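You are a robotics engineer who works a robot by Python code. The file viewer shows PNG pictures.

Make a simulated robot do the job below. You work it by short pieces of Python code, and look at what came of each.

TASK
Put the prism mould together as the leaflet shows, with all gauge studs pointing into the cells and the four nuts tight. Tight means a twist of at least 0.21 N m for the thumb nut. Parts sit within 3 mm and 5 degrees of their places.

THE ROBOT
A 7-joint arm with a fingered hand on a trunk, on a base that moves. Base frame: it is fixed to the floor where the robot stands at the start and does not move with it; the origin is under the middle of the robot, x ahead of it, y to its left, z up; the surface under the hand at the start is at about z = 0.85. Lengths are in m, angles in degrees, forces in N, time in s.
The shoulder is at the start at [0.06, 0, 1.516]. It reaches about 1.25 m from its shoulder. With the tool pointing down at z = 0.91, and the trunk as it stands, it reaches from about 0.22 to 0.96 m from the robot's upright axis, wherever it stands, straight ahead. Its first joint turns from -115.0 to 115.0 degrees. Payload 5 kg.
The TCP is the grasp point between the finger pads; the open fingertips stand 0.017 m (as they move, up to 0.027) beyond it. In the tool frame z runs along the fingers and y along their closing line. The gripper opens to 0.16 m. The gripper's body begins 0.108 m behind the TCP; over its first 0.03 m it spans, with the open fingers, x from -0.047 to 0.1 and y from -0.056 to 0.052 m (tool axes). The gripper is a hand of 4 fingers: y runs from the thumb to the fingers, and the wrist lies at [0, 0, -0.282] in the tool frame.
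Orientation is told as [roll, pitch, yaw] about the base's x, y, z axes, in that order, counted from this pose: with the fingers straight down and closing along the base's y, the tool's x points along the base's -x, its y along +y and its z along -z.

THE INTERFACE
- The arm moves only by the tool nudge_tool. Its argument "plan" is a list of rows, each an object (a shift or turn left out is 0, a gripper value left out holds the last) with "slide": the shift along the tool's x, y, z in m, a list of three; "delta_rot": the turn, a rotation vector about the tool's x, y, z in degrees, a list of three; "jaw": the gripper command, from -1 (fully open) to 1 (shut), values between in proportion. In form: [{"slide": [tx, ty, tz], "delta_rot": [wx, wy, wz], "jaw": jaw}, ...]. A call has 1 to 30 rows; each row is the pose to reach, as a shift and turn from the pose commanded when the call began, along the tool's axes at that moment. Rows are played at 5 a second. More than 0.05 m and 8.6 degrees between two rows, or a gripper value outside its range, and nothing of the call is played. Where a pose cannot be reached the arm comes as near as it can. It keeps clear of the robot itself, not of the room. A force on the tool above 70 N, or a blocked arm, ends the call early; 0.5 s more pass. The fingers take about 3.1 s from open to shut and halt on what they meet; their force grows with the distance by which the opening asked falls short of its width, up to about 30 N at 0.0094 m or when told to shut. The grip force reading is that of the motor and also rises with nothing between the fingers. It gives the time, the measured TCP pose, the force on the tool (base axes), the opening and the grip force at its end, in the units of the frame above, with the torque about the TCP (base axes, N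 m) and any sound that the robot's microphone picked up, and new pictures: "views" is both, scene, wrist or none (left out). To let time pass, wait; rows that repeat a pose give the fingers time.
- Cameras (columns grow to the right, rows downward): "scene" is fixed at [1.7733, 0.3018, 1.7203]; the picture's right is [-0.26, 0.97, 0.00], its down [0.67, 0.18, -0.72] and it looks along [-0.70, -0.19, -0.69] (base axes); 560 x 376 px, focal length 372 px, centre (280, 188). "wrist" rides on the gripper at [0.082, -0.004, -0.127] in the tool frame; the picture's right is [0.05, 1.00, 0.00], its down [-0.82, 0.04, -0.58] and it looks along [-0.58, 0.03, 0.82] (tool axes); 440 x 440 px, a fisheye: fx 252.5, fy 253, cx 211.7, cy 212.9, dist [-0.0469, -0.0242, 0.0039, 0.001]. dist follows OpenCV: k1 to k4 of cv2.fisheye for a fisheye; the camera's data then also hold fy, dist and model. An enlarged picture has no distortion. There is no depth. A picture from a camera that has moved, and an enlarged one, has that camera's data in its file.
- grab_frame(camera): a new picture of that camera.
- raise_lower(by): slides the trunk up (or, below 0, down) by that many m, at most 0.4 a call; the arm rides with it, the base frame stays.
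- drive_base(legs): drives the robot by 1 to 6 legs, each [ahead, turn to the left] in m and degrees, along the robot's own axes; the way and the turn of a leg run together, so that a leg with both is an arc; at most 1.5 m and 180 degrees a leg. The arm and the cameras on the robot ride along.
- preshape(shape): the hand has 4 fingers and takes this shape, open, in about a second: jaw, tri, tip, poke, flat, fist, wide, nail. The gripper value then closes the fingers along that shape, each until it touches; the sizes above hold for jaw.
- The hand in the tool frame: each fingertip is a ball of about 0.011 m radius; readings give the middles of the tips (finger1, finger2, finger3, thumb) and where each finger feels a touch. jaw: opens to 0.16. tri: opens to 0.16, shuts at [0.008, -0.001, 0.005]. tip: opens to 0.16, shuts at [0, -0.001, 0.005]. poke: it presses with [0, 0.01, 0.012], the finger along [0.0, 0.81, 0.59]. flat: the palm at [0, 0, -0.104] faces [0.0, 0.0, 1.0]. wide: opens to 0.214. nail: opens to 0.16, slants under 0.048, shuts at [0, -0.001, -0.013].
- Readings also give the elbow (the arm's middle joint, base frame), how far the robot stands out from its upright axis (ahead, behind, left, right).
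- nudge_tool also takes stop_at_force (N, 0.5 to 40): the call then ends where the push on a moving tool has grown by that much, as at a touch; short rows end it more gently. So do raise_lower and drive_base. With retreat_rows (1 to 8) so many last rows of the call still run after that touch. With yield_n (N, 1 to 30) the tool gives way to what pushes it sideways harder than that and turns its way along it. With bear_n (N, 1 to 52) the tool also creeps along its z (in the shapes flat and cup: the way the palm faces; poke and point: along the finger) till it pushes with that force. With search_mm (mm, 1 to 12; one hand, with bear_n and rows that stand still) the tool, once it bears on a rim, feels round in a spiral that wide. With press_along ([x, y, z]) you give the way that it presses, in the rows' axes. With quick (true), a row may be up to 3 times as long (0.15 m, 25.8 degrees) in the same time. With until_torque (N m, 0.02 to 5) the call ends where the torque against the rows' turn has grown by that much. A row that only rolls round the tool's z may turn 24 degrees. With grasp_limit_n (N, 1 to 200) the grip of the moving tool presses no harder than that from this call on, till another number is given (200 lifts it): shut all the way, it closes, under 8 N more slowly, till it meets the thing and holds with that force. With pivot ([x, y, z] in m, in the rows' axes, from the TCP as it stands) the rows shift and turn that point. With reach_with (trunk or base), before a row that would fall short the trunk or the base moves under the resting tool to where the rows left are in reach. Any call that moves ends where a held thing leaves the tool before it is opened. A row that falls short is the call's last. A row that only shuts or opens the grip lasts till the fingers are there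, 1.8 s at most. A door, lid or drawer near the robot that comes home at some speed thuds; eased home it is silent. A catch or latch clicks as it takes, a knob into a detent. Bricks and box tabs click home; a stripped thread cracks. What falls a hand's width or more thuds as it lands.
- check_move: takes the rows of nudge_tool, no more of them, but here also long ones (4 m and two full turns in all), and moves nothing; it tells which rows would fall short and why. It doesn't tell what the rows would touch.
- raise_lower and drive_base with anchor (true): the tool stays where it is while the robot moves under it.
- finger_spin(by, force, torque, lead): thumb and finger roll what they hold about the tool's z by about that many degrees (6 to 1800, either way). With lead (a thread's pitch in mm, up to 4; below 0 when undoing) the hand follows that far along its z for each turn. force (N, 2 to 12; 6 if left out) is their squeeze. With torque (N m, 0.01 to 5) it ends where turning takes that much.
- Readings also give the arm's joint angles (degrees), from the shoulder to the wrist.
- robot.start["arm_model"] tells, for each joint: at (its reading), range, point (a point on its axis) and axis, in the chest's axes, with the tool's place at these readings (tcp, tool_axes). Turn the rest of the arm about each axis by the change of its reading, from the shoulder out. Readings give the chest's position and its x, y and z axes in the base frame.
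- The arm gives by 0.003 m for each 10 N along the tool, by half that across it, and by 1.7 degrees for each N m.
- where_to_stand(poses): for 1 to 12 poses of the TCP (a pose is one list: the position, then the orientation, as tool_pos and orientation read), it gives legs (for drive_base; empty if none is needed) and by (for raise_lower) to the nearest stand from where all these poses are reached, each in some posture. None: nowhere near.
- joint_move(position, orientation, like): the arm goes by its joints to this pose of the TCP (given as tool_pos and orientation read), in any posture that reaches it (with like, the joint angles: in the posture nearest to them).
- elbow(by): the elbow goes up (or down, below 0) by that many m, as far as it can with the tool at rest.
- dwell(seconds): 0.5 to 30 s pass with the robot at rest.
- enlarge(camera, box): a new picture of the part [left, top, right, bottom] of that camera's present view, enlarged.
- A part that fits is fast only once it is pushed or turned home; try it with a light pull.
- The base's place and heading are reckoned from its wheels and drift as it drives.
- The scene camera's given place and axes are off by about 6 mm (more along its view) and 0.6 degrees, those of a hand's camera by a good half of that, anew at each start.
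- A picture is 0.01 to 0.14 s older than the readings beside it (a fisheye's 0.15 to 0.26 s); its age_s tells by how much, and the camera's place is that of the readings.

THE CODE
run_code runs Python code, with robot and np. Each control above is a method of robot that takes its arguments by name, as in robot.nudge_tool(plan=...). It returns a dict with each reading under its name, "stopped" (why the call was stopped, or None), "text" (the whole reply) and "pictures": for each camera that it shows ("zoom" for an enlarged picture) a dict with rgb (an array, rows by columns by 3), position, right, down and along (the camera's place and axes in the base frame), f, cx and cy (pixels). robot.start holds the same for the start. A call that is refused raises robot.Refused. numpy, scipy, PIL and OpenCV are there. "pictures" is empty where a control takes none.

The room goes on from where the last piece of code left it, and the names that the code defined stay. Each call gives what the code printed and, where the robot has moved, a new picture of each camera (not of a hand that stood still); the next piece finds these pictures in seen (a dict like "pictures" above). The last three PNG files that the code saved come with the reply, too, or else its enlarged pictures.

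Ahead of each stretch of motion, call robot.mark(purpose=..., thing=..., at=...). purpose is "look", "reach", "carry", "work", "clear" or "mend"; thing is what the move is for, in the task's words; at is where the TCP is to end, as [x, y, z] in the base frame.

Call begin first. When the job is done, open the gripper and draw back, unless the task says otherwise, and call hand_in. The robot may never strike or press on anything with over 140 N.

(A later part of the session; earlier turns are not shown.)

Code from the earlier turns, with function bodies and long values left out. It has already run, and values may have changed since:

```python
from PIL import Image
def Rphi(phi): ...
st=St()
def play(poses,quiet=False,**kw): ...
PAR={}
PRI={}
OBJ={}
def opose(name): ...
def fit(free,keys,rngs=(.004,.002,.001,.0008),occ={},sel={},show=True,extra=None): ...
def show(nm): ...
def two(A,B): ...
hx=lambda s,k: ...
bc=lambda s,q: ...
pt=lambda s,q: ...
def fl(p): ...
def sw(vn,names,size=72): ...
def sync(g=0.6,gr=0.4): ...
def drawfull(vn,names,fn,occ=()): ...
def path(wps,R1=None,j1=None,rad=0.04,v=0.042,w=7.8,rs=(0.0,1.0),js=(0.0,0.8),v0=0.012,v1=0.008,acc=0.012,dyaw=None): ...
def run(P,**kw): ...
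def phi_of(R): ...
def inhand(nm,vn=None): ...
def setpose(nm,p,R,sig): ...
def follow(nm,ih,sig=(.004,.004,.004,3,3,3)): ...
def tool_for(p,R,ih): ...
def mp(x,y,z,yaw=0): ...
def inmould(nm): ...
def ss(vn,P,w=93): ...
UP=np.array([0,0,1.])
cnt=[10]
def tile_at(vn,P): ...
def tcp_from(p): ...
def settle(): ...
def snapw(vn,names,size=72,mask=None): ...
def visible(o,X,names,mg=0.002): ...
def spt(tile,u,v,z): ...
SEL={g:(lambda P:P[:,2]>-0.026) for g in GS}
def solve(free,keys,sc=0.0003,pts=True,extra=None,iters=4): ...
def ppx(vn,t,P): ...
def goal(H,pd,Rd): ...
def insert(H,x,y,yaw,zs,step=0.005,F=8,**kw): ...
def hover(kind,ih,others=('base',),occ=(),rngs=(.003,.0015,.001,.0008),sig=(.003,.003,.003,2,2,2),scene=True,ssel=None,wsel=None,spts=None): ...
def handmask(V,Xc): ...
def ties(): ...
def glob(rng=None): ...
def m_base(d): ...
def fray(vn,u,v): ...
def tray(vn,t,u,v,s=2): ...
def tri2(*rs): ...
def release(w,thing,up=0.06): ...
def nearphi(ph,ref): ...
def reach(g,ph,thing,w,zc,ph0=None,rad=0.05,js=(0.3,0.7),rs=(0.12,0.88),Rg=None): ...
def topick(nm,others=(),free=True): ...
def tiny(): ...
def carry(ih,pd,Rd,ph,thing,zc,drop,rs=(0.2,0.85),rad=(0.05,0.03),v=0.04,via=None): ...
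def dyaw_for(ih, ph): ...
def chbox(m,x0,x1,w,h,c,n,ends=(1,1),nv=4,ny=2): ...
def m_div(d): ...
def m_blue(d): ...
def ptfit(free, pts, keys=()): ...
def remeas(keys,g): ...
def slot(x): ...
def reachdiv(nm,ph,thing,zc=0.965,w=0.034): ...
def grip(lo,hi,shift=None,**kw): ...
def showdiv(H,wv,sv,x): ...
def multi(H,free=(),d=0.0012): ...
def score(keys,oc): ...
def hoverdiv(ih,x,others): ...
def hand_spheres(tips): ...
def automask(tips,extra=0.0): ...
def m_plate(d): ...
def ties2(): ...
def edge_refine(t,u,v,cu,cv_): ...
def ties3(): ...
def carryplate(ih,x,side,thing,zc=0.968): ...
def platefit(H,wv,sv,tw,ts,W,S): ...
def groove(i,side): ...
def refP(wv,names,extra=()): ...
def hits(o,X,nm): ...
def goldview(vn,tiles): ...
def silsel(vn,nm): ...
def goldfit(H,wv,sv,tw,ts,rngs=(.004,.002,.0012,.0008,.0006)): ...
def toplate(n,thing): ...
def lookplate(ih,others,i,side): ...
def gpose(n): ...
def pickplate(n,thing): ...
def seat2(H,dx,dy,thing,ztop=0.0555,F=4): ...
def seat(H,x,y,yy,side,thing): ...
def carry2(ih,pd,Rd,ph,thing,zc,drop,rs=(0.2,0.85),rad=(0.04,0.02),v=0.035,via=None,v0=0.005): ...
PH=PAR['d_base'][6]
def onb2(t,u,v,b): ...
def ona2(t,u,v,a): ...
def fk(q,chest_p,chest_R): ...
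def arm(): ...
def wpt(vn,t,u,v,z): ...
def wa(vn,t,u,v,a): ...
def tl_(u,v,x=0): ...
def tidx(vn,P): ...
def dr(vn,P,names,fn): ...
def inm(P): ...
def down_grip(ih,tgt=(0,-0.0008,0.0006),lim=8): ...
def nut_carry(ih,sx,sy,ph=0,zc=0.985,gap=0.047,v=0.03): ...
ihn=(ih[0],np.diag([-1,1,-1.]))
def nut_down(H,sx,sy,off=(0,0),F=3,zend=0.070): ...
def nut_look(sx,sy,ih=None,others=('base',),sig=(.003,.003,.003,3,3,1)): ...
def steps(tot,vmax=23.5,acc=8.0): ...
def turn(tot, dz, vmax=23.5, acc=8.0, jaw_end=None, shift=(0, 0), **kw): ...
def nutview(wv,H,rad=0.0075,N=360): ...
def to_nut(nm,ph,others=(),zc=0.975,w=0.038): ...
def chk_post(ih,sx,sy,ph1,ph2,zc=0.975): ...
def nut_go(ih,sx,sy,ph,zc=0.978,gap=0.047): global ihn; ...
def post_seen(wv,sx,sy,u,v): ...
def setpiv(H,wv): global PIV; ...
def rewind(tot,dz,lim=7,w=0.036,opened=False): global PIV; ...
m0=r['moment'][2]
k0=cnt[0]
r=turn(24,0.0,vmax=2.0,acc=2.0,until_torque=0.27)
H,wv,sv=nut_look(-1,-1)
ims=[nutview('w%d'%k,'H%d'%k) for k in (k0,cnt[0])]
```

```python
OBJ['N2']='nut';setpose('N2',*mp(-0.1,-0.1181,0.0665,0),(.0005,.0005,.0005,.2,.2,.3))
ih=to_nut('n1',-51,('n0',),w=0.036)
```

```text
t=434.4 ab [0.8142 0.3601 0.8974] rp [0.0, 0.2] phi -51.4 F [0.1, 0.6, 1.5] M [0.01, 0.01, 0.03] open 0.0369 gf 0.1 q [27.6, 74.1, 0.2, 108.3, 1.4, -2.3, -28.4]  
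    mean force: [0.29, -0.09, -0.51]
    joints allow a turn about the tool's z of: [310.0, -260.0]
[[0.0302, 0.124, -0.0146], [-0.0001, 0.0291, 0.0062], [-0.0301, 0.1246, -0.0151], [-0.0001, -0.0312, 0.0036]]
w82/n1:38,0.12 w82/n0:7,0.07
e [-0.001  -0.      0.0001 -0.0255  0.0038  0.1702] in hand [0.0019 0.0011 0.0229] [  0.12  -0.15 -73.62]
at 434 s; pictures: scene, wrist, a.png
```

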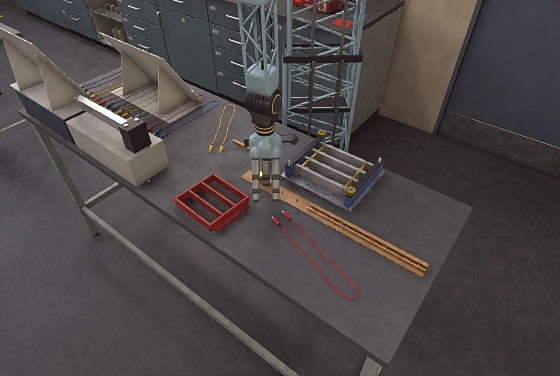

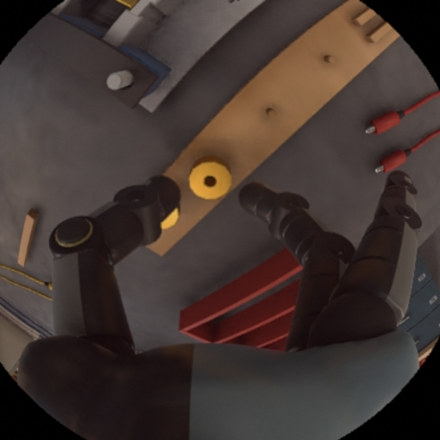

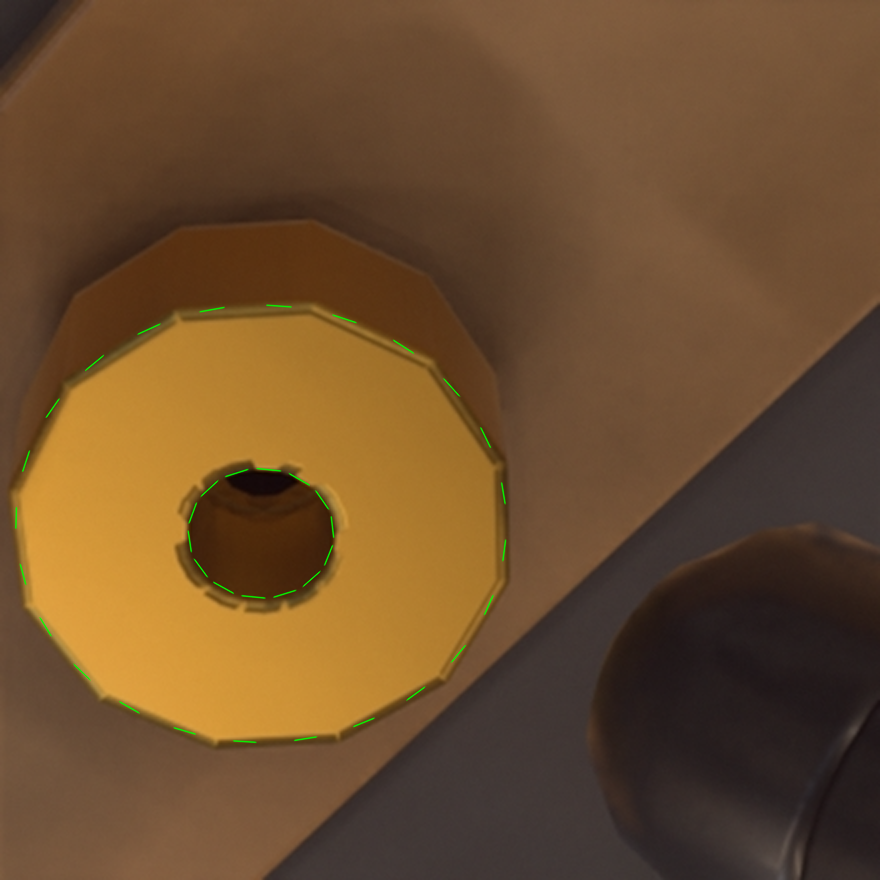

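```python
r=down_grip(ih,tgt=(0.0007,-0.0002,0.0))
ih=topick('n1');tiny()
chk_post(ih,-1,1,160,-240)
def nut_go(ih,sx,sy,ph,zc=0.978,gap=0.047):
    global ihn
    pd,_=mp(sx*0.1,sy*0.1181,PH+gap);tR=Rphi(ph);tp=pd-tR@ih[0]
    robot.mark(purpose='carry',thing='thumb nut',at=fl(tp-UP*(gap-0.010)))
    zc=max(zc,tp[2]+0.004)
    P=path([np.r_[st.cp[:2],zc],np.r_[tp[:2],zc],tp],tR,rs=(0.12,0.97),dyaw=ph-st.phi,rad=[0.05,0.004],v=0.03,w=8.2,v0=0.006,v1=0.003,acc=0.008)
    r=run(P+[P[-1]]*2)
    st.phi=ph;settle();sync(0.5,0.3);print(r['fingertips'])
    ihn=(ih[0],np.diag([-1,1,-1.]))
    K='K2' if sy>0 else 'K1'
    H,wv,sv=hover('nut',ihn,others=('base',),occ=(K,),sig=(.002,.002,.002,3,3,1),rngs=(.004,.002,.0015,.001,.0008),spts=[mp(sx*0.1,sy*0.1181,PH+0.02)[0]])
    pf,_=mp(sx*0.1,sy*0.1181,PH)
    dr(wv,pf,[H,'base'],'b.png');dr(sv,pf,[H,'base'],'c.png')
    return H,wv,sv
assert 0.022<r['opening']<0.03
H,wv,sv=nut_go(ih,-1,1,160)
```

```text
t=436.9 ab [0.8157 0.3614 0.8748] rp [0.0, 0.2] phi -51.4 F [-0.1, 0.2, 0.5] M [-0.03, 0.0, -0.01] open 0.0257 gf 7.7 q [27.4, 76.8, 0.2, 106.1, 1.4, -2.7, -28.2]  
    touch: [-, [0.0023, 0.0153, 0.0058], -, [-0.0017, -0.0131, 0.0041]]
    joints allow a turn about the tool's z of: [310.0, -260.0]
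[[0.0297, 0.1106, -0.0035], [-0.0001, 0.0231, 0.0064], [-0.0307, 0.111, -0.0042], [0.0, -0.0251, 0.0032]]
w83/n1:33,0.19
e [-0.0022 -0.0012  0.0014 -0.0125 -0.0168 -0.0003] in hand [0.0001 0.0012 0.0009] [  0.06  -0.17 -73.89]
160 -240 every row is in reach

t=444.3 ab [0.5351 0.6321 0.9753] rp [0.1, -0.3] phi 159.2 F [0.0, 0.6, -0.5] M [-0.01, 0.02, 0.01] open 0.0257 gf 7.8 q [-40.4, 68.4, -20.2, 124.0, -60.6, -21.9, -118.7]  
    mean force: [-0.01, -0.17, -0.8]
    touch: [-, [0.0008, 0.0159, 0.0057], -, [-0.002, -0.0139, 0.0037]]
    joints allow a turn about the tool's z of: [360.0, -80.0]
[[0.0305, 0.1011, 0.0038], [-0.0001, 0.0231, 0.0064], [-0.0304, 0.0975, 0.0044], [0.0, -0.0239, 0.0046]]
w84/H84:31,0.12 w84/base:45,0.16 s84/H84:27,0.13
H84 mould [-0.0976  0.1215  0.111 ] [ -0.38  -1.55 159.35] hand [0.0007 0.001  0.0003] e [-0.0002  0.0007  0.0003  0.0293  0.0142  0.0416]
at 444 s; pictures: scene, wrist, a.png, b.png, c.png
```

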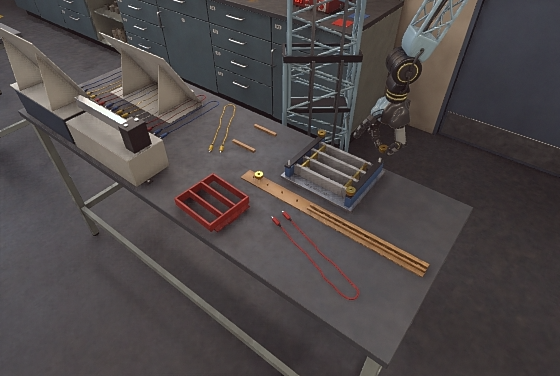

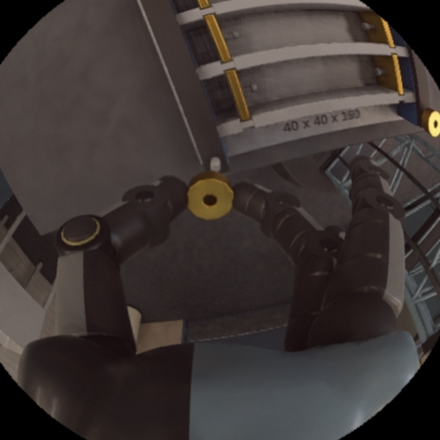

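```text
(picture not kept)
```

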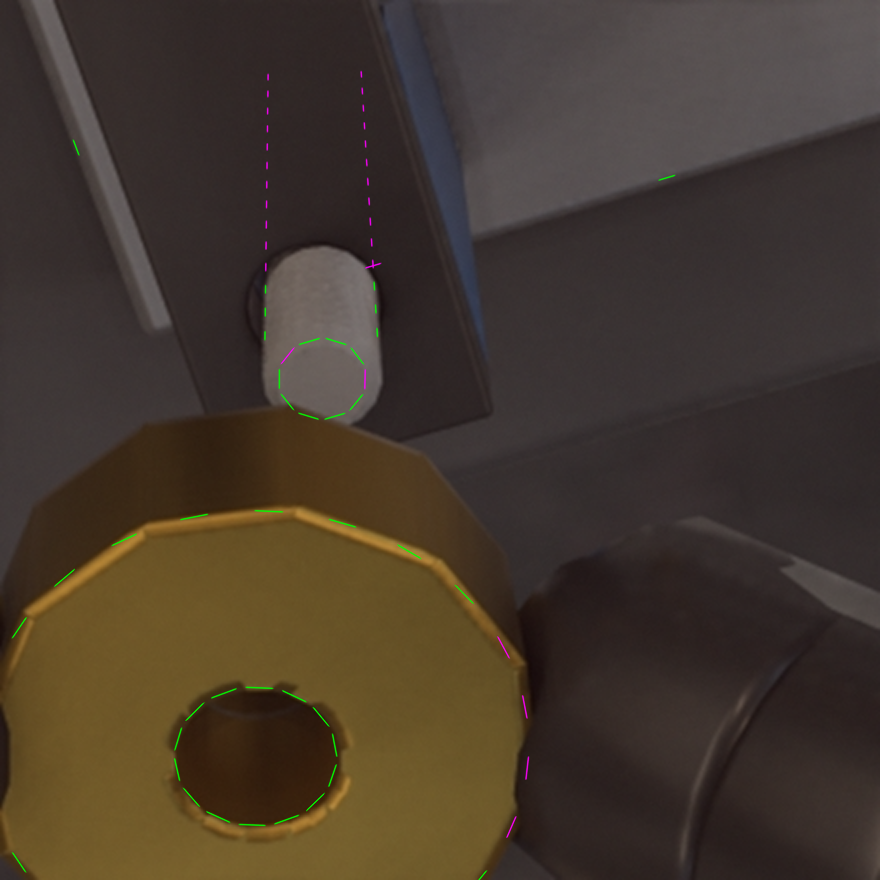

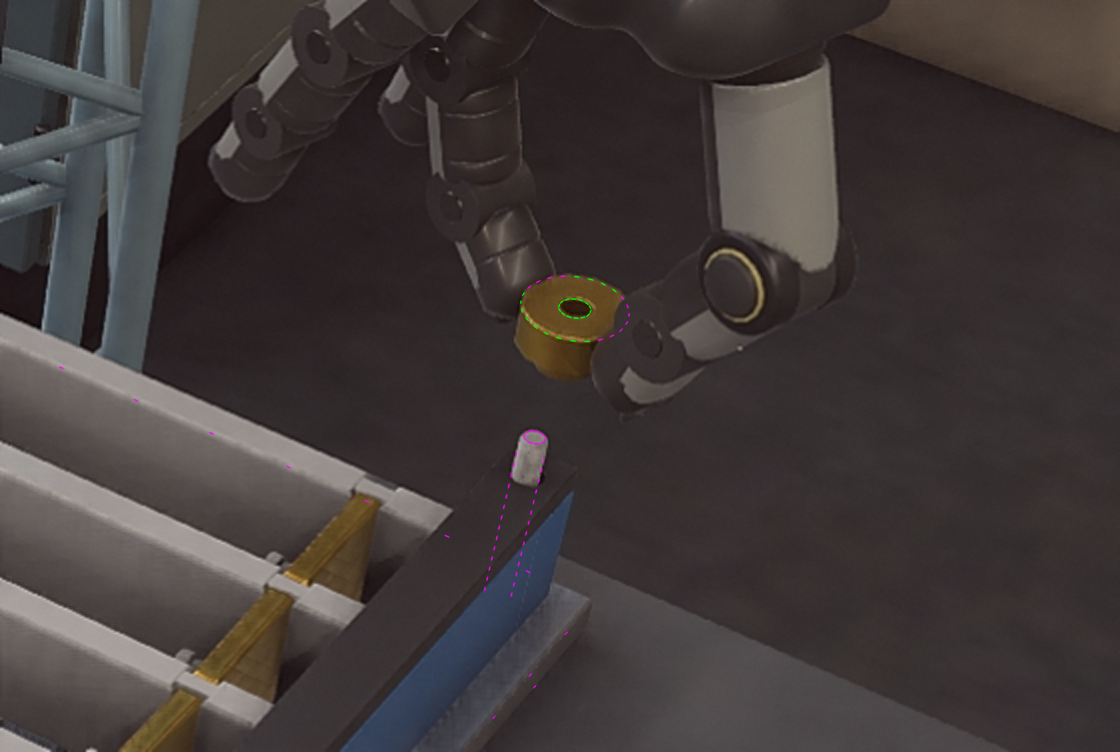

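```python
def refit_post(H,sx,sy,u,v):
    _,wv,sv,ks,oc=st.last
    dP=post_seen(wv,sx,sy,u,v);print(opose('base')[1].T@dP)
    PAR['e_'+wv][:3]-=dP;PAR[H][:3]-=dP;PRI['e_'+wv][1][:3]=0.002
    fit(['e_'+wv,H],ks,(.0008,.0006),occ=oc,sel=SEL);print(inmould(H),inhand(H,wv)[0],PAR['e_'+wv])
    pf,_=mp(sx*0.1,sy*0.1181,PH);dr(wv,pf,[H,'base'],'b.png');dr(sv,pf,[H,'base'],'c.png')
    return opose('base')[1].T@post_seen(wv,sx,sy,u,v)
res=refit_post(H,-1,1,323,390);print(res)
```

```text
[-0.0008  0.0001 -0.    ]
w84/H84:31,0.13 w84/base:42,0.16 s84/H84:25,0.25
(array([-0.0972,  0.1215,  0.111 ]), array([ -0.8195,  -1.0524, 159.3507])) [0.0006 0.0011 0.0003] [ 0.0002  0.0006  0.0004 -0.0305  0.0025  0.0232]
[-0.0004  0.0001 -0.    ]
at 444 s; pictures: b.png, c.png
```

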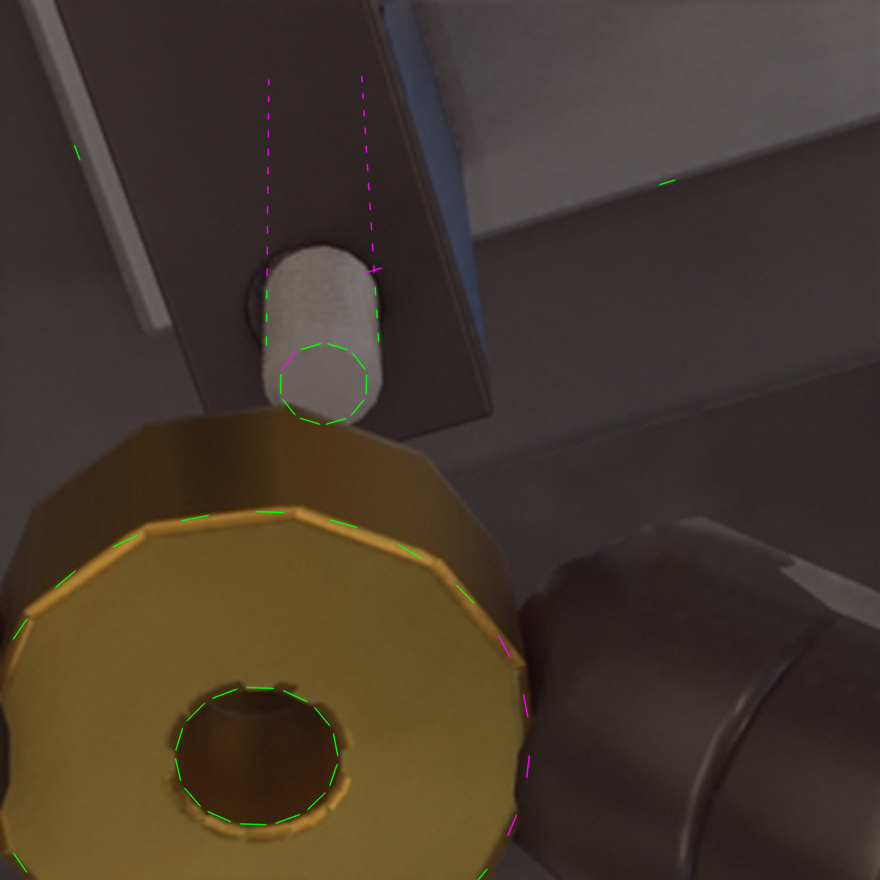

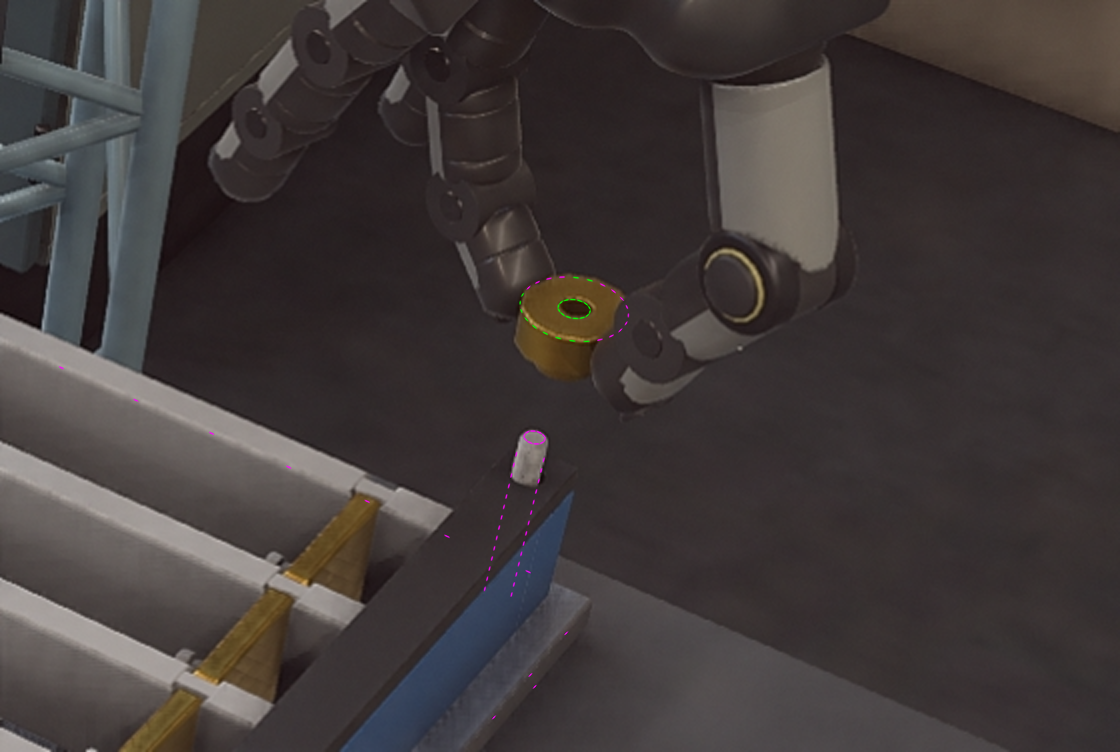

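```python
r=nut_down(H,-1,1,(-0.0002,0.0),zend=0.068)
H,wv,sv=nut_look(-1,1);print(setpiv(H,wv))
```

```text
t=447.7 ab [0.5336 0.6276 0.9354] rp [0.1, -0.3] phi 159.2 F [-0.6, -0.6, 1.2] M [-0.02, 0.03, -0.04] open 0.0261 gf 8.3 q [-41.7, 73.8, -20.7, 121.2, -56.7, -24.2, -120.3] STOP stopped in row 9: the force on the tool changed by as much as was asked; the commanded pose now lies on the row's line, as far along as the tool got
    touch: [-, [0.0013, 0.0144, 0.0061], -, [-0.0014, -0.014, 0.0036]]
    joints allow a turn about the tool's z of: [360.0, -80.0]
    stopped in row 9: the force on the tool changed by as much as was asked; the commanded pose now lies on the row's line, as far along as the tool got
nut top now at 0.07117268336968385
w85/H85:31,0.19 w85/base:46,0.26 s85/H85:27,0.29
H85 mould [-0.1007  0.1178  0.0716] [  0.96  -1.45 159.29] hand [ 0.001   0.0011 -0.0006] e [ 0.0002  0.0001 -0.0001 -0.0007 -0.0322 -0.0437]
[ 0.001   0.0011 -0.0006]
at 448 s; pictures: scene, wrist, b.png, c.png
```

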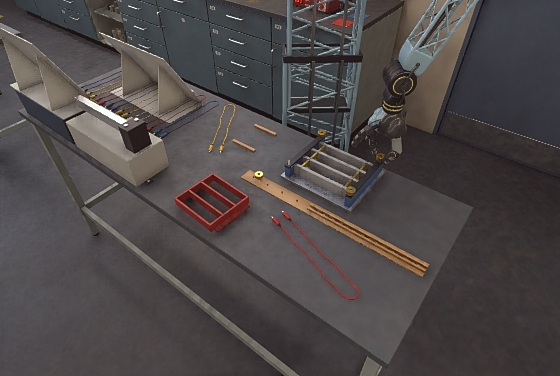

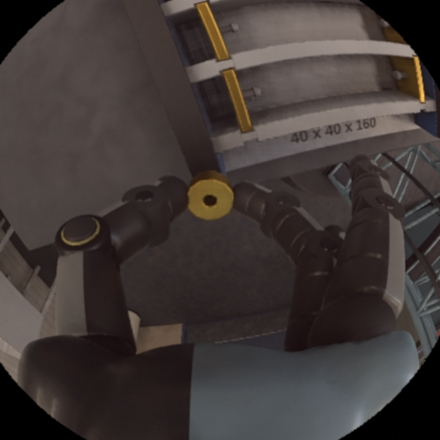

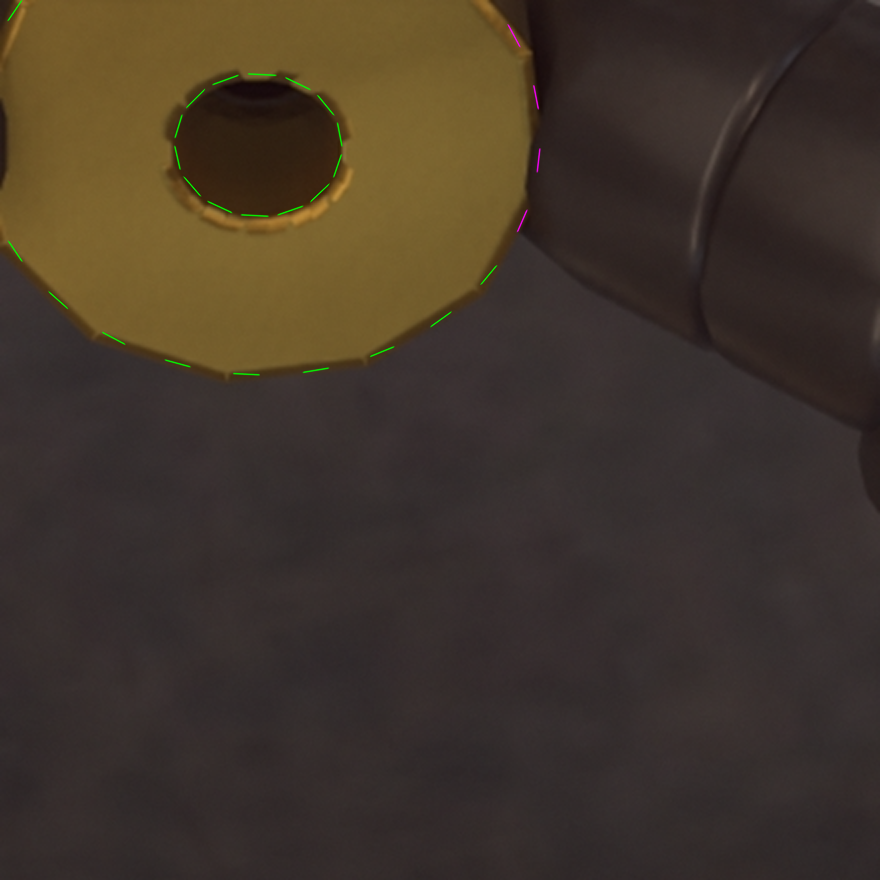

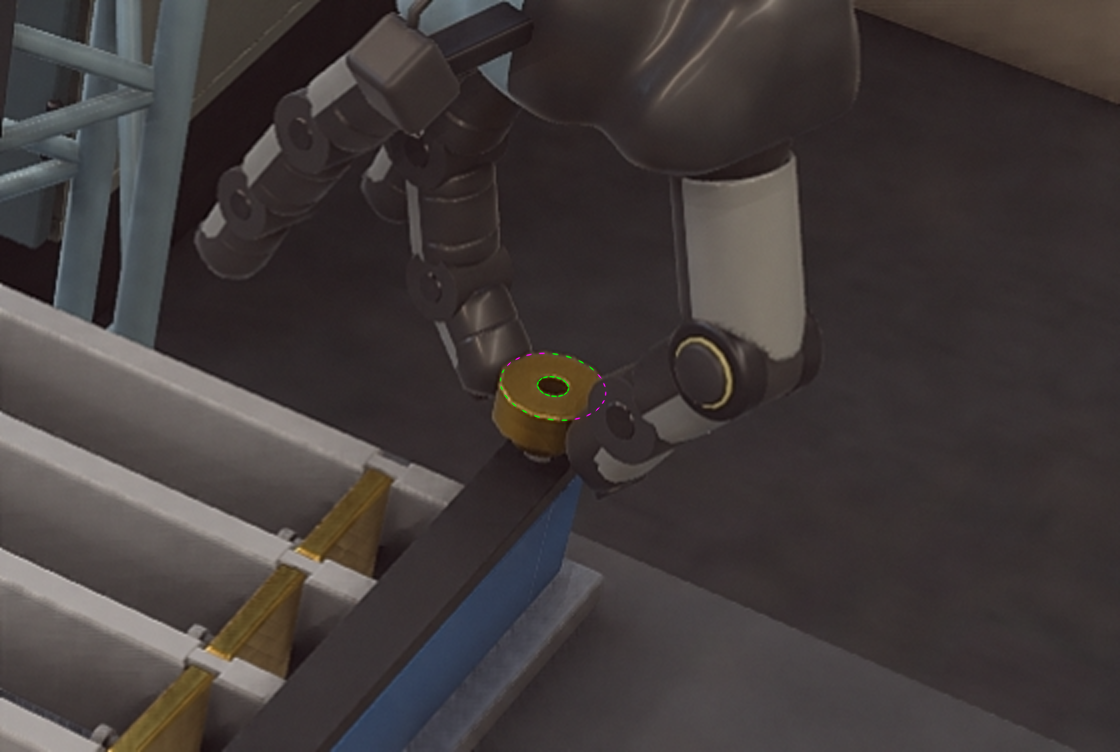

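```python
def nut_meas(sx,sy):
    H,wv,sv=hover('nut',ihn,others=('base',),sig=(.003,.003,.003,3,3,1),spts=[mp(sx*0.1,sy*0.1181,PH+0.01)[0]]);setpiv(H,wv);return H,wv,sv
robot.mark(purpose='work',thing='thumb nut',at=fl(st.p-UP*0.003))
r=turn(375,0.0012,until_torque=0.09);H,wv,sv=nut_meas(-1,1)
if not r['stopped']:
    r=rewind(399.9,-0.0003)
    r=turn(399.9,0.0013,until_torque=0.09)
H,wv,sv=nut_look(-1,1);print(setpiv(H,wv))
```

```text
t=451.6 ab [0.5336 0.6271 0.9349] rp [0.1, -0.4] phi 144.4 F [-1.1, -1.1, 0.6] M [0.02, -0.02, 0.02] open 0.0238 gf 8.8 q [24.9, 89.0, 41.5, 120.3, 61.4, -48.7, 90.4]  
    touch: [-, [0.0001, 0.015, 0.0067], -, [0.0005, -0.0131, 0.0043]]
    joints allow a turn about the tool's z of: [90.0, -360.0]
   phi -215.6 tips [0.0002, 0.0219, 0.0061] [0.0001, -0.024, 0.0035]
w86/H86:31,0.12 w86/base:34,0.30 s86/H86:20,0.09
H86 mould [-0.1     0.1177  0.0704] [  0.55  -0.47 144.44] hand [0.001  0.0008 0.0002] e [-0.0002  0.0005  0.0005 -0.0081  0.0148  0.073 ]
t=458.4 ab [0.5334 0.6271 0.9357] rp [0.2, -0.2] phi 184.3 F [0.0, 0.0, 0.0] M [-0.01, 0.01, 0.04] open 0.0244 gf 6.6 q [-49.4, 78.6, -27.7, 120.3, -60.1, -31.9, -135.9]  
    touch: [-, [0.0, 0.0134, 0.0053], -, [0.0, -0.0138, 0.0043]]
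    joints allow a turn about the tool's z of: [360.0, -50.0]
   phi 184.3 tips [-0.0005, 0.0218, 0.006] [-0.0004, -0.026, 0.0035]
t=462.9 ab [0.5342 0.6286 0.9346] rp [0.2, 0.2] phi 144.3 F [-1.1, -1.7, 0.1] M [-0.05, 0.07, 0.05] open 0.023 gf 7.0 q [24.9, 90.7, 41.3, 119.0, 60.6, -49.4, 90.4]  
    touch: [-, [-0.0006, 0.0139, 0.0055], -, [0.0012, -0.0144, 0.0039]]
    joints allow a turn about the tool's z of: [90.0, -360.0]
   phi -215.7 tips [-0.0005, 0.0218, 0.006] [-0.0007, -0.0239, 0.0038]
w87/H87:31,0.11 w87/base:30,0.23 s87/H87:19,0.15
H87 mould [-0.1011  0.1172  0.0682] [  0.46  -0.39 144.19] hand [0.0003 0.0007 0.0006] e [-0.0001  0.0007  0.0002  0.0339 -0.0345  0.0363]
[0.0003 0.0007 0.0006]
at 463 s; pictures: scene, wrist, b.png, c.png
```

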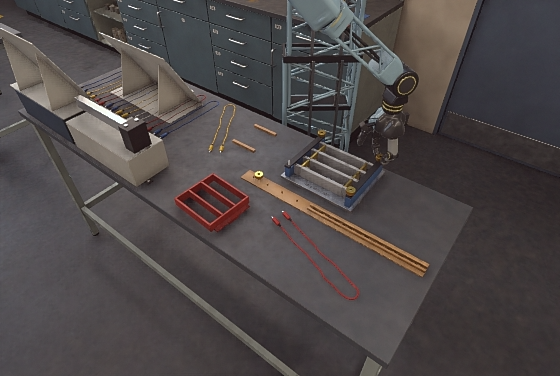

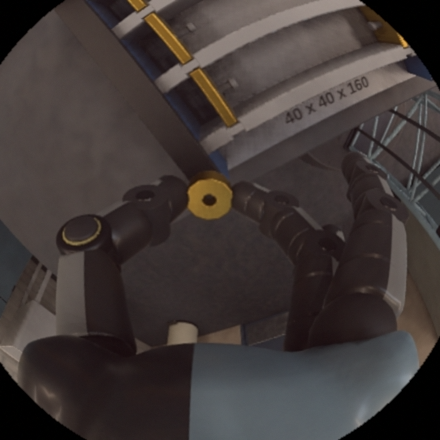

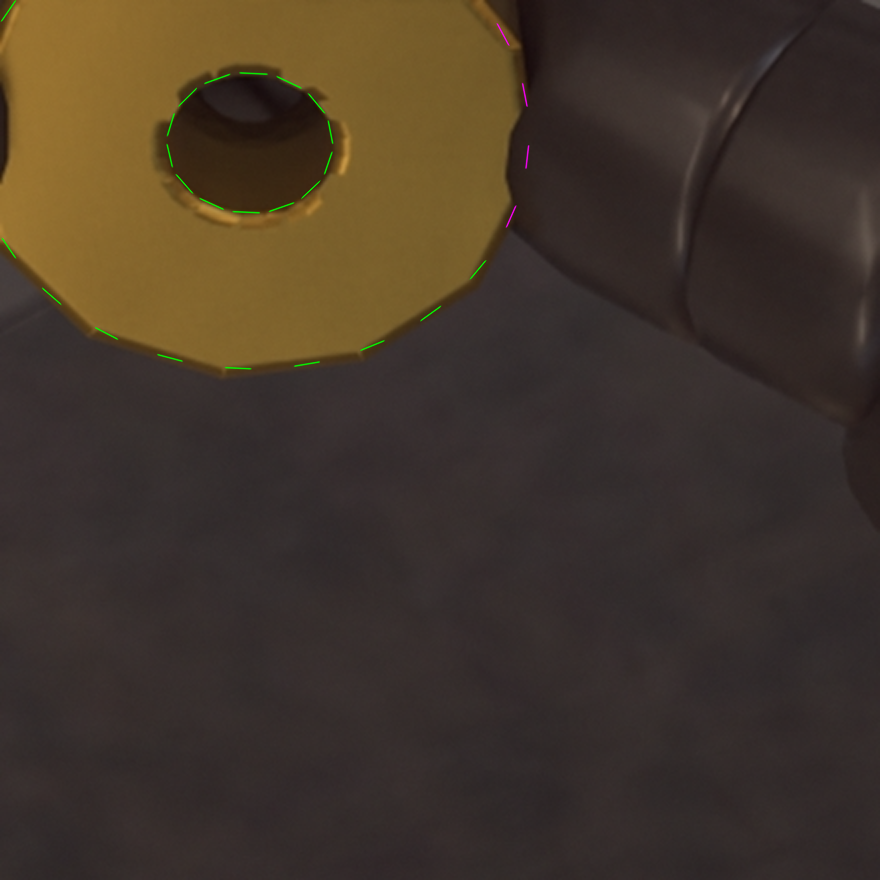

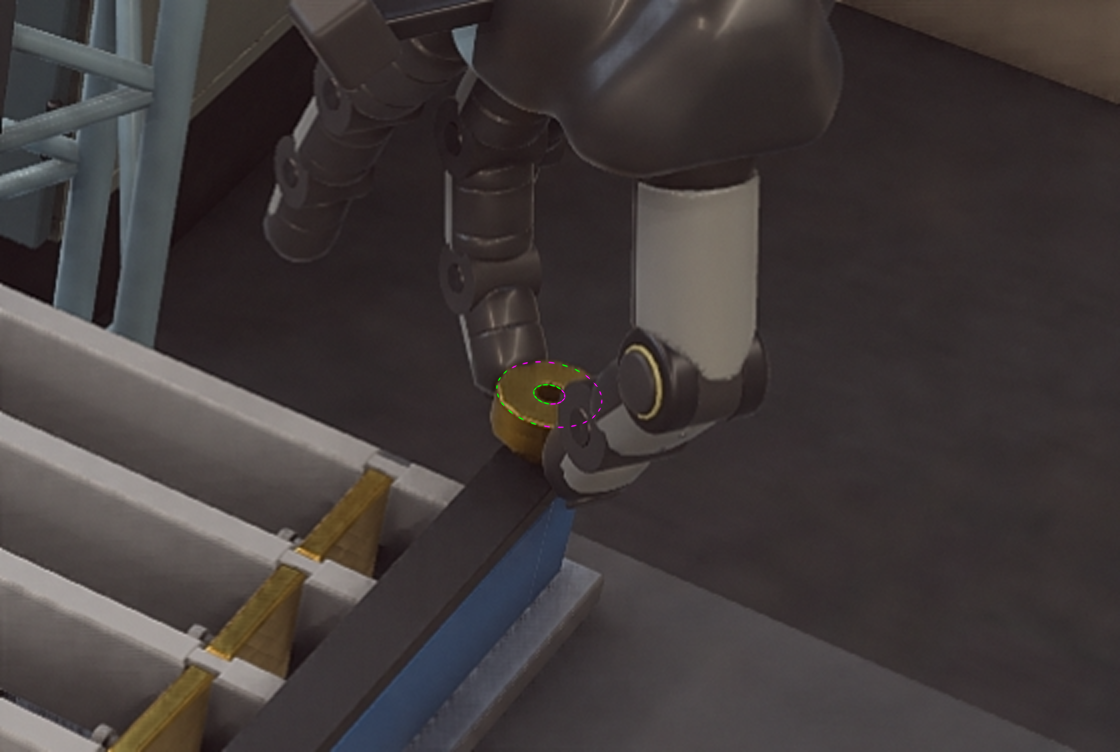

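```python
r=rewind(399.9,-0.0009)
r=turn(399.9,0.0012,until_torque=0.09);H,wv,sv=nut_meas(-1,1)
if not r['stopped']:
    r=rewind(399.9,-0.0010)
    r=turn(399.9,0.0011,until_torque=0.09)
H,wv,sv=nut_look(-1,1);print(setpiv(H,wv))
```

```text
t=469.9 ab [0.5315 0.6276 0.9325] rp [-0.2, 0.0] phi 184.5 F [-1.7, 1.6, -0.6] M [0.0, 0.04, 0.02] open 0.0228 gf 7.4 q [-51.6, 81.2, -29.1, 119.4, -58.6, -34.3, -135.0]  
    touch: [-, [-0.0014, 0.0136, 0.007], -, [0.0022, -0.015, 0.0043]]
    joints allow a turn about the tool's z of: [360.0, -50.0]
   phi 184.5 tips [0.0008, 0.0219, 0.0069] [-0.0001, -0.0249, 0.0046]
t=474.1 ab [0.5328 0.6292 0.9334] rp [0.2, 0.1] phi 144.3 F [0.4, -0.3, 0.5] M [0.01, -0.01, 0.01] open 0.0221 gf 6.9 q [24.7, 89.7, 41.5, 119.9, 61.2, -49.4, 90.8]  
    touch: [-, [-0.001, 0.0137, 0.0063], -, [0.0008, -0.0149, 0.005]]
    joints allow a turn about the tool's z of: [80.0, -360.0]
   phi -215.7 tips [-0.0001, 0.022, 0.0066] [-0.0002, -0.0248, 0.0047]
w88/H88:31,0.15 w88/base:39,0.39 s88/H88:21,0.13
H88 mould [-0.0997  0.1175  0.0677] [ -0.17  -0.51 144.21] hand [0.0013 0.     0.0014] e [-0.      0.0004  0.0003 -0.0128  0.0035 -0.0641]
t=481.1 ab [0.5328 0.6269 0.9334] rp [-0.2, 0.1] phi 184.3 F [0.5, -0.3, -0.2] M [0.0, 0.0, 0.05] open 0.0244 gf 7.0 q [-50.9, 79.5, -28.9, 120.5, -59.3, -33.5, -135.3]  
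    touch: [-, [-0.002, 0.0141, 0.0055], -, [0.0017, -0.0147, 0.0046]]
    joints allow a turn about the tool's z of: [360.0, -50.0]
   phi 184.3 tips [0.0007, 0.0215, 0.0058] [-0.0002, -0.0261, 0.0038]
t=485.7 ab [0.5318 0.6261 0.9343] rp [0.1, 0.1] phi 145.5 F [0.3, 0.9, 0.7] M [-0.01, -0.01, 0.16] open 0.0231 gf 6.8 q [24.3, 88.3, 41.5, 120.9, 61.9, -49.0, 90.2] STOP stopped in row 19: the torque grew by the amount asked; the commanded pose is now the measured one
    touch: [-, [-0.0015, 0.0127, 0.0069], -, [0.0037, -0.0163, 0.0038]]
    joints allow a turn about the tool's z of: [90.0, -360.0]
    stopped in row 19: the torque grew by the amount asked; the commanded pose is now the measured one
   phi -214.5 tips [0.0004, 0.0209, 0.0072] [-0.0002, -0.0261, 0.0038]
w89/H89:31,0.12 w89/base:33,0.16 s89/H89:21,0.21
H89 mould [-0.1004  0.1174  0.067 ] [ -1.16  -0.31 145.48] hand [ 0.0015 -0.0007  0.0026] e [-0.0002  0.0006  0.0003 -0.0168  0.0513 -0.1089]
[ 0.0015 -0.0007  0.0026]
at 486 s; pictures: scene, wrist, b.png, c.png
```

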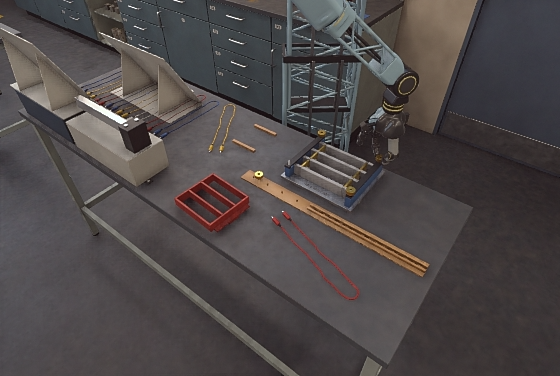

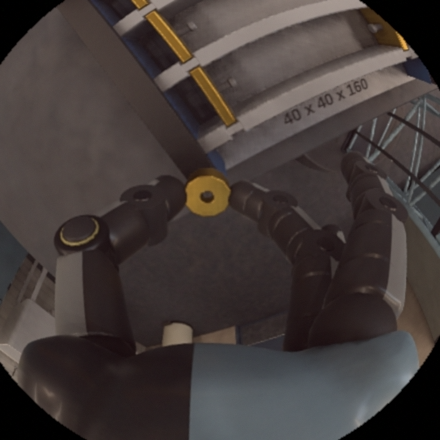

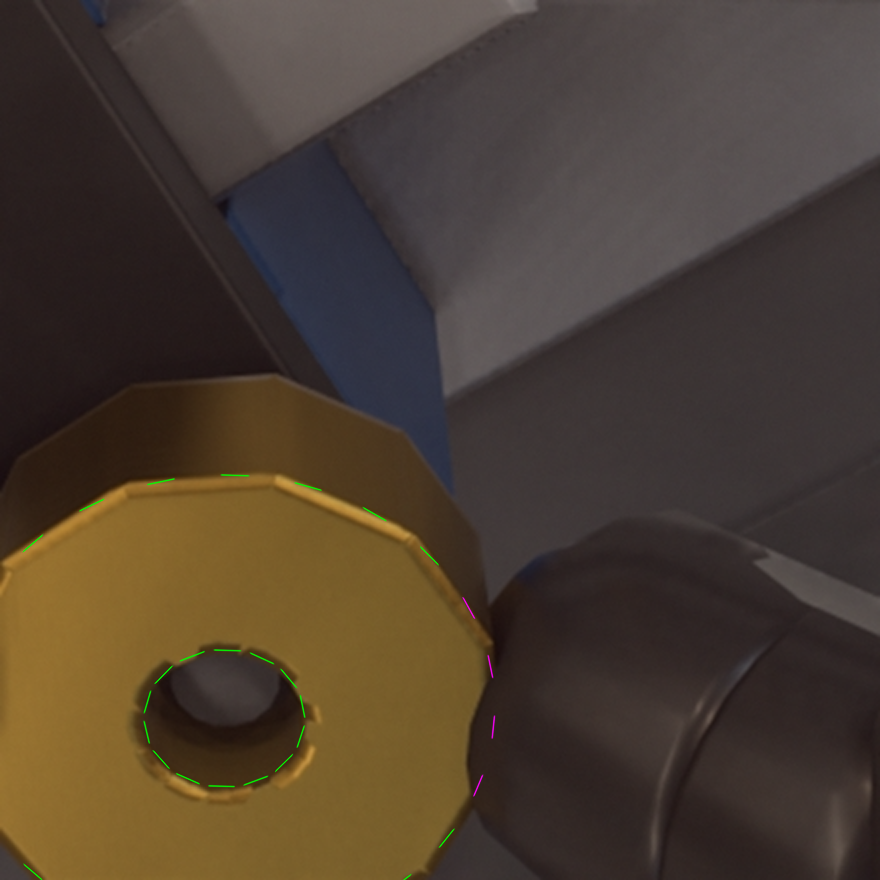

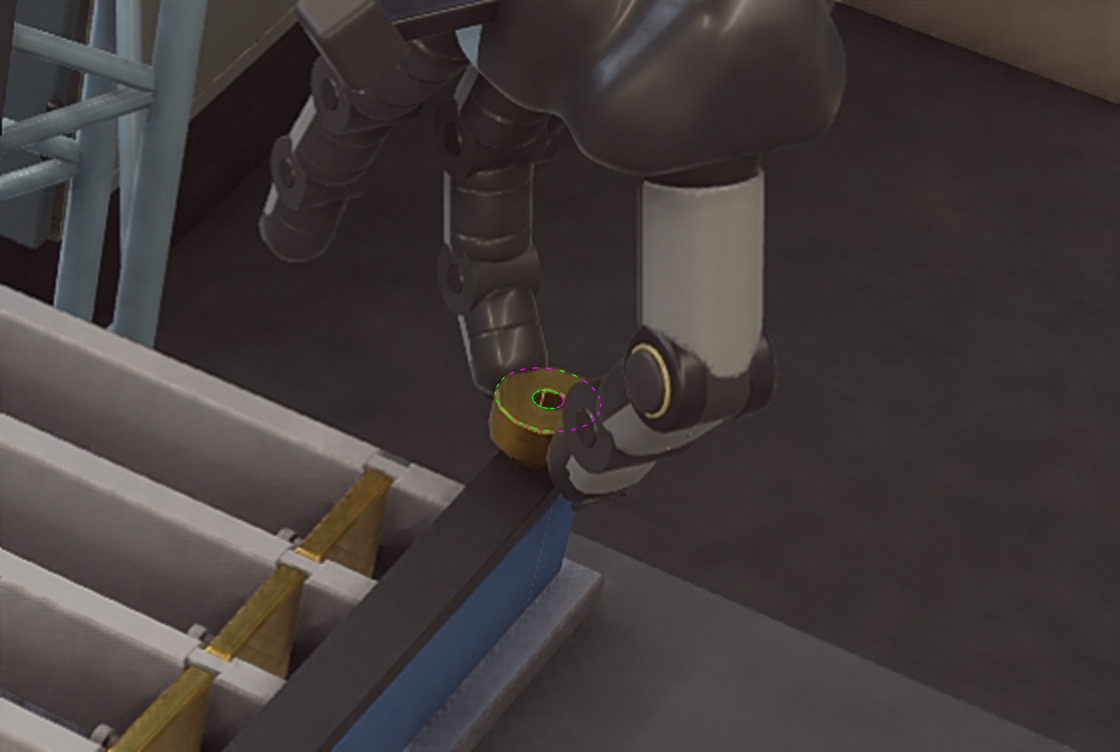

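```python
def finish(sx,sy,alpha,dz):
    k0=cnt[0]
    r=rewind(alpha,dz,lim=20)
    if r['gripper_force']<15: r=play([(st.cp,st.cR,1.0)]*2)
    m0=r['moment'][2]
    r=turn(87,0.0002,vmax=3.0,acc=3.0,until_torque=float(0.33-np.clip(0.6*m0,-0.05,0.05)))
    H,wv,sv=nut_look(sx,sy);print(setpiv(H,wv))
    Image.fromarray(np.hstack([nutview('w%d'%k,'H%d'%k) for k in (k0,cnt[0])])).save('a.png');return r
r=finish(-1,1,246,0.0027)
```

```text
t=491.8 ab [0.5328 0.6296 0.9312] rp [-0.4, 0.1] phi 31.0 F [0.1, -1.4, -0.3] M [0.04, -0.03, -0.04] open 0.0246 gf 19.9 q [-21.4, 71.3, -1.1, 120.1, -3.7, -11.0, -57.2]  
    touch: [-, [0.0006, 0.0125, 0.0059], -, [-0.0016, -0.0146, 0.0026]]
    joints allow a turn about the tool's z of: [340.0, -210.0]
   phi 31.0 tips [0.0004, 0.0194, 0.0056] [-0.0005, -0.0252, 0.0024]
t=498.2 ab [0.5347 0.6278 0.9301] rp [-0.3, 0.1] phi -29.7 F [1.0, -1.0, 1.1] M [0.02, -0.03, 0.19] open 0.0249 gf 20.2 q [-14.5, 71.4, 5.1, 120.1, 23.5, -12.0, -28.0] STOP stopped in row 22: the torque grew by the amount asked; the commanded pose is now the measured one
    touch: [-, [-0.0002, 0.0136, 0.0059], -, [0.0009, -0.0152, 0.0031]]
    joints allow a turn about the tool's z of: [280.0, -270.0]
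    stopped in row 22: the torque grew by the amount asked; the commanded pose is now the measured one
   phi -29.7 tips [0.0004, 0.0194, 0.0056] [-0.0004, -0.0254, 0.0043]
w90/H90:29,0.12 w90/base:45,0.20 s90/H90:19,0.21
H90 mould [-0.1     0.1175  0.0665] [ -1.62  -0.95 -29.69] hand [ 0.0007 -0.0004 -0.0007] e [ 0.0007  0.0001  0.0001 -0.1137 -0.0046  0.0192]
[ 0.0007 -0.0004 -0.0007]
at 498 s; pictures: scene, wrist, b.png, c.png, a.png
```

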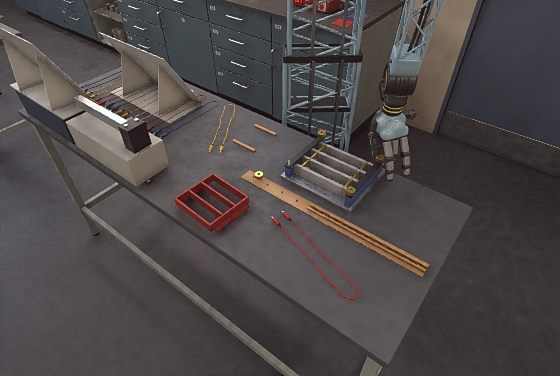

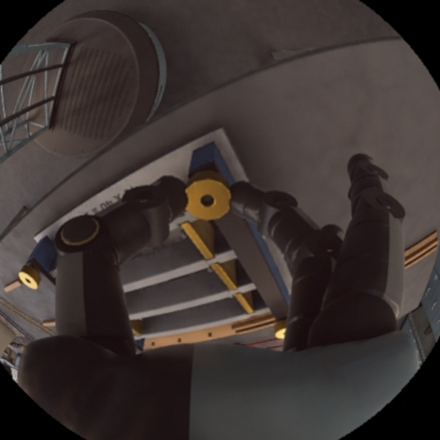

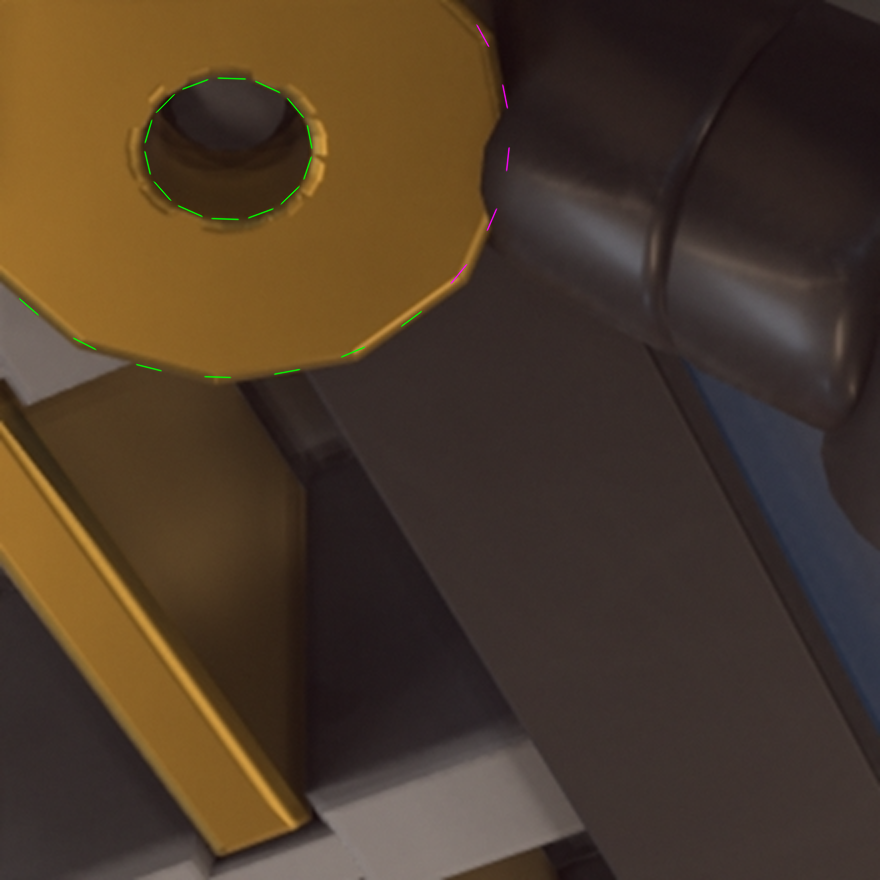

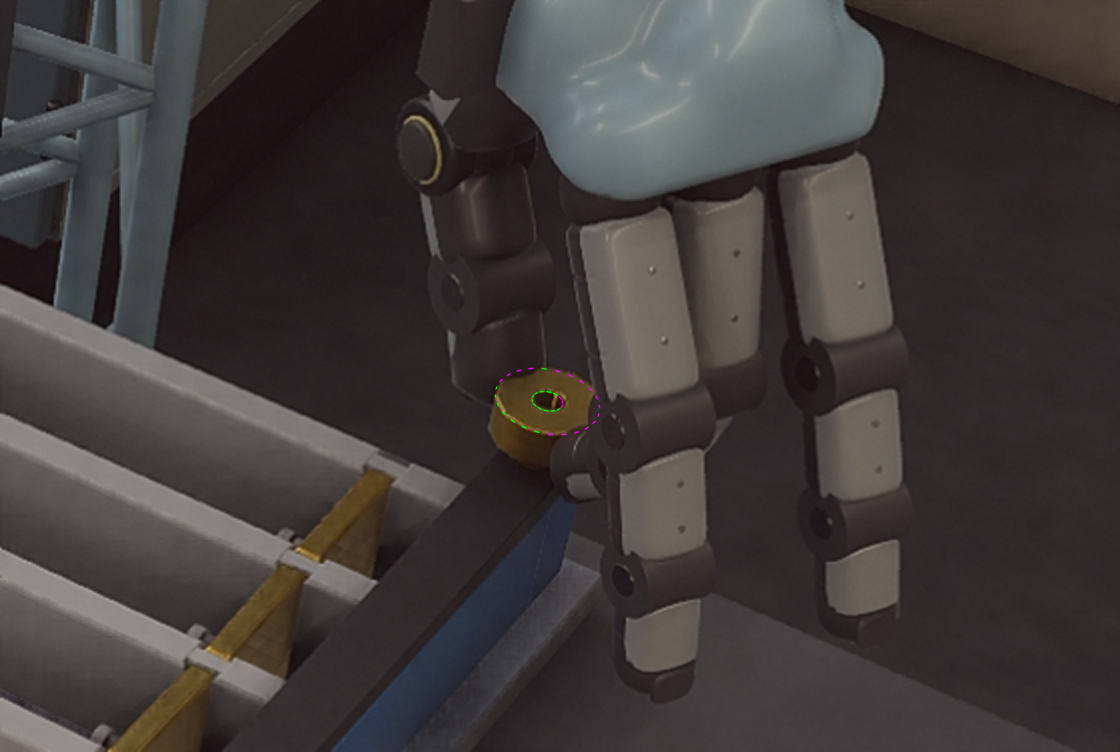

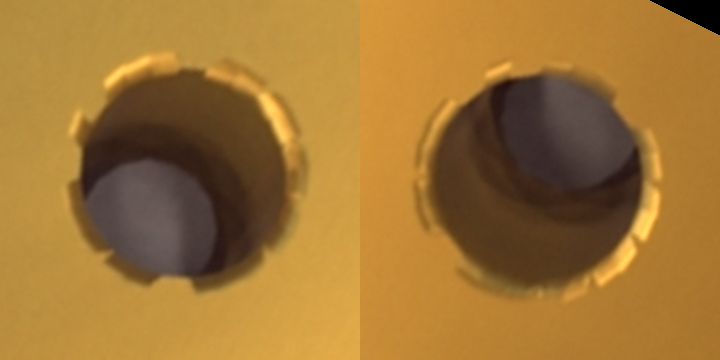

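```python
OBJ['N3']='nut';setpose('N3',*mp(-0.1,0.1181,0.0665,0),(.0005,.0005,.0005,.2,.2,.3))
ih=to_nut('n0',-18,(),w=0.036)
```

```text
t=503.8 ab [0.8019 0.3155 0.8968] rp [-0.1, 0.1] phi -18.4 F [0.3, -0.6, 1.0] M [0.05, 0.01, -0.01] open 0.0369 gf 0.1 q [30.6, 74.7, -1.4, 110.3, -14.6, -5.1, -48.9]  
    mean force: [0.45, 0.18, -0.08]
    joints allow a turn about the tool's z of: [350.0, -220.0]
[[0.03, 0.1239, -0.0151], [-0.0005, 0.0276, 0.0064], [-0.0309, 0.1224, -0.013], [-0.0001, -0.0311, 0.0037]]
w91/n0:38,0.07
e [-0.0004 -0.0017 -0.0005 -0.0002  0.016  -0.0019] in hand [-0.0012  0.0012  0.0222] [ -0.08  -0.2  -40.91]
at 504 s; pictures: scene, wrist, a.png
```

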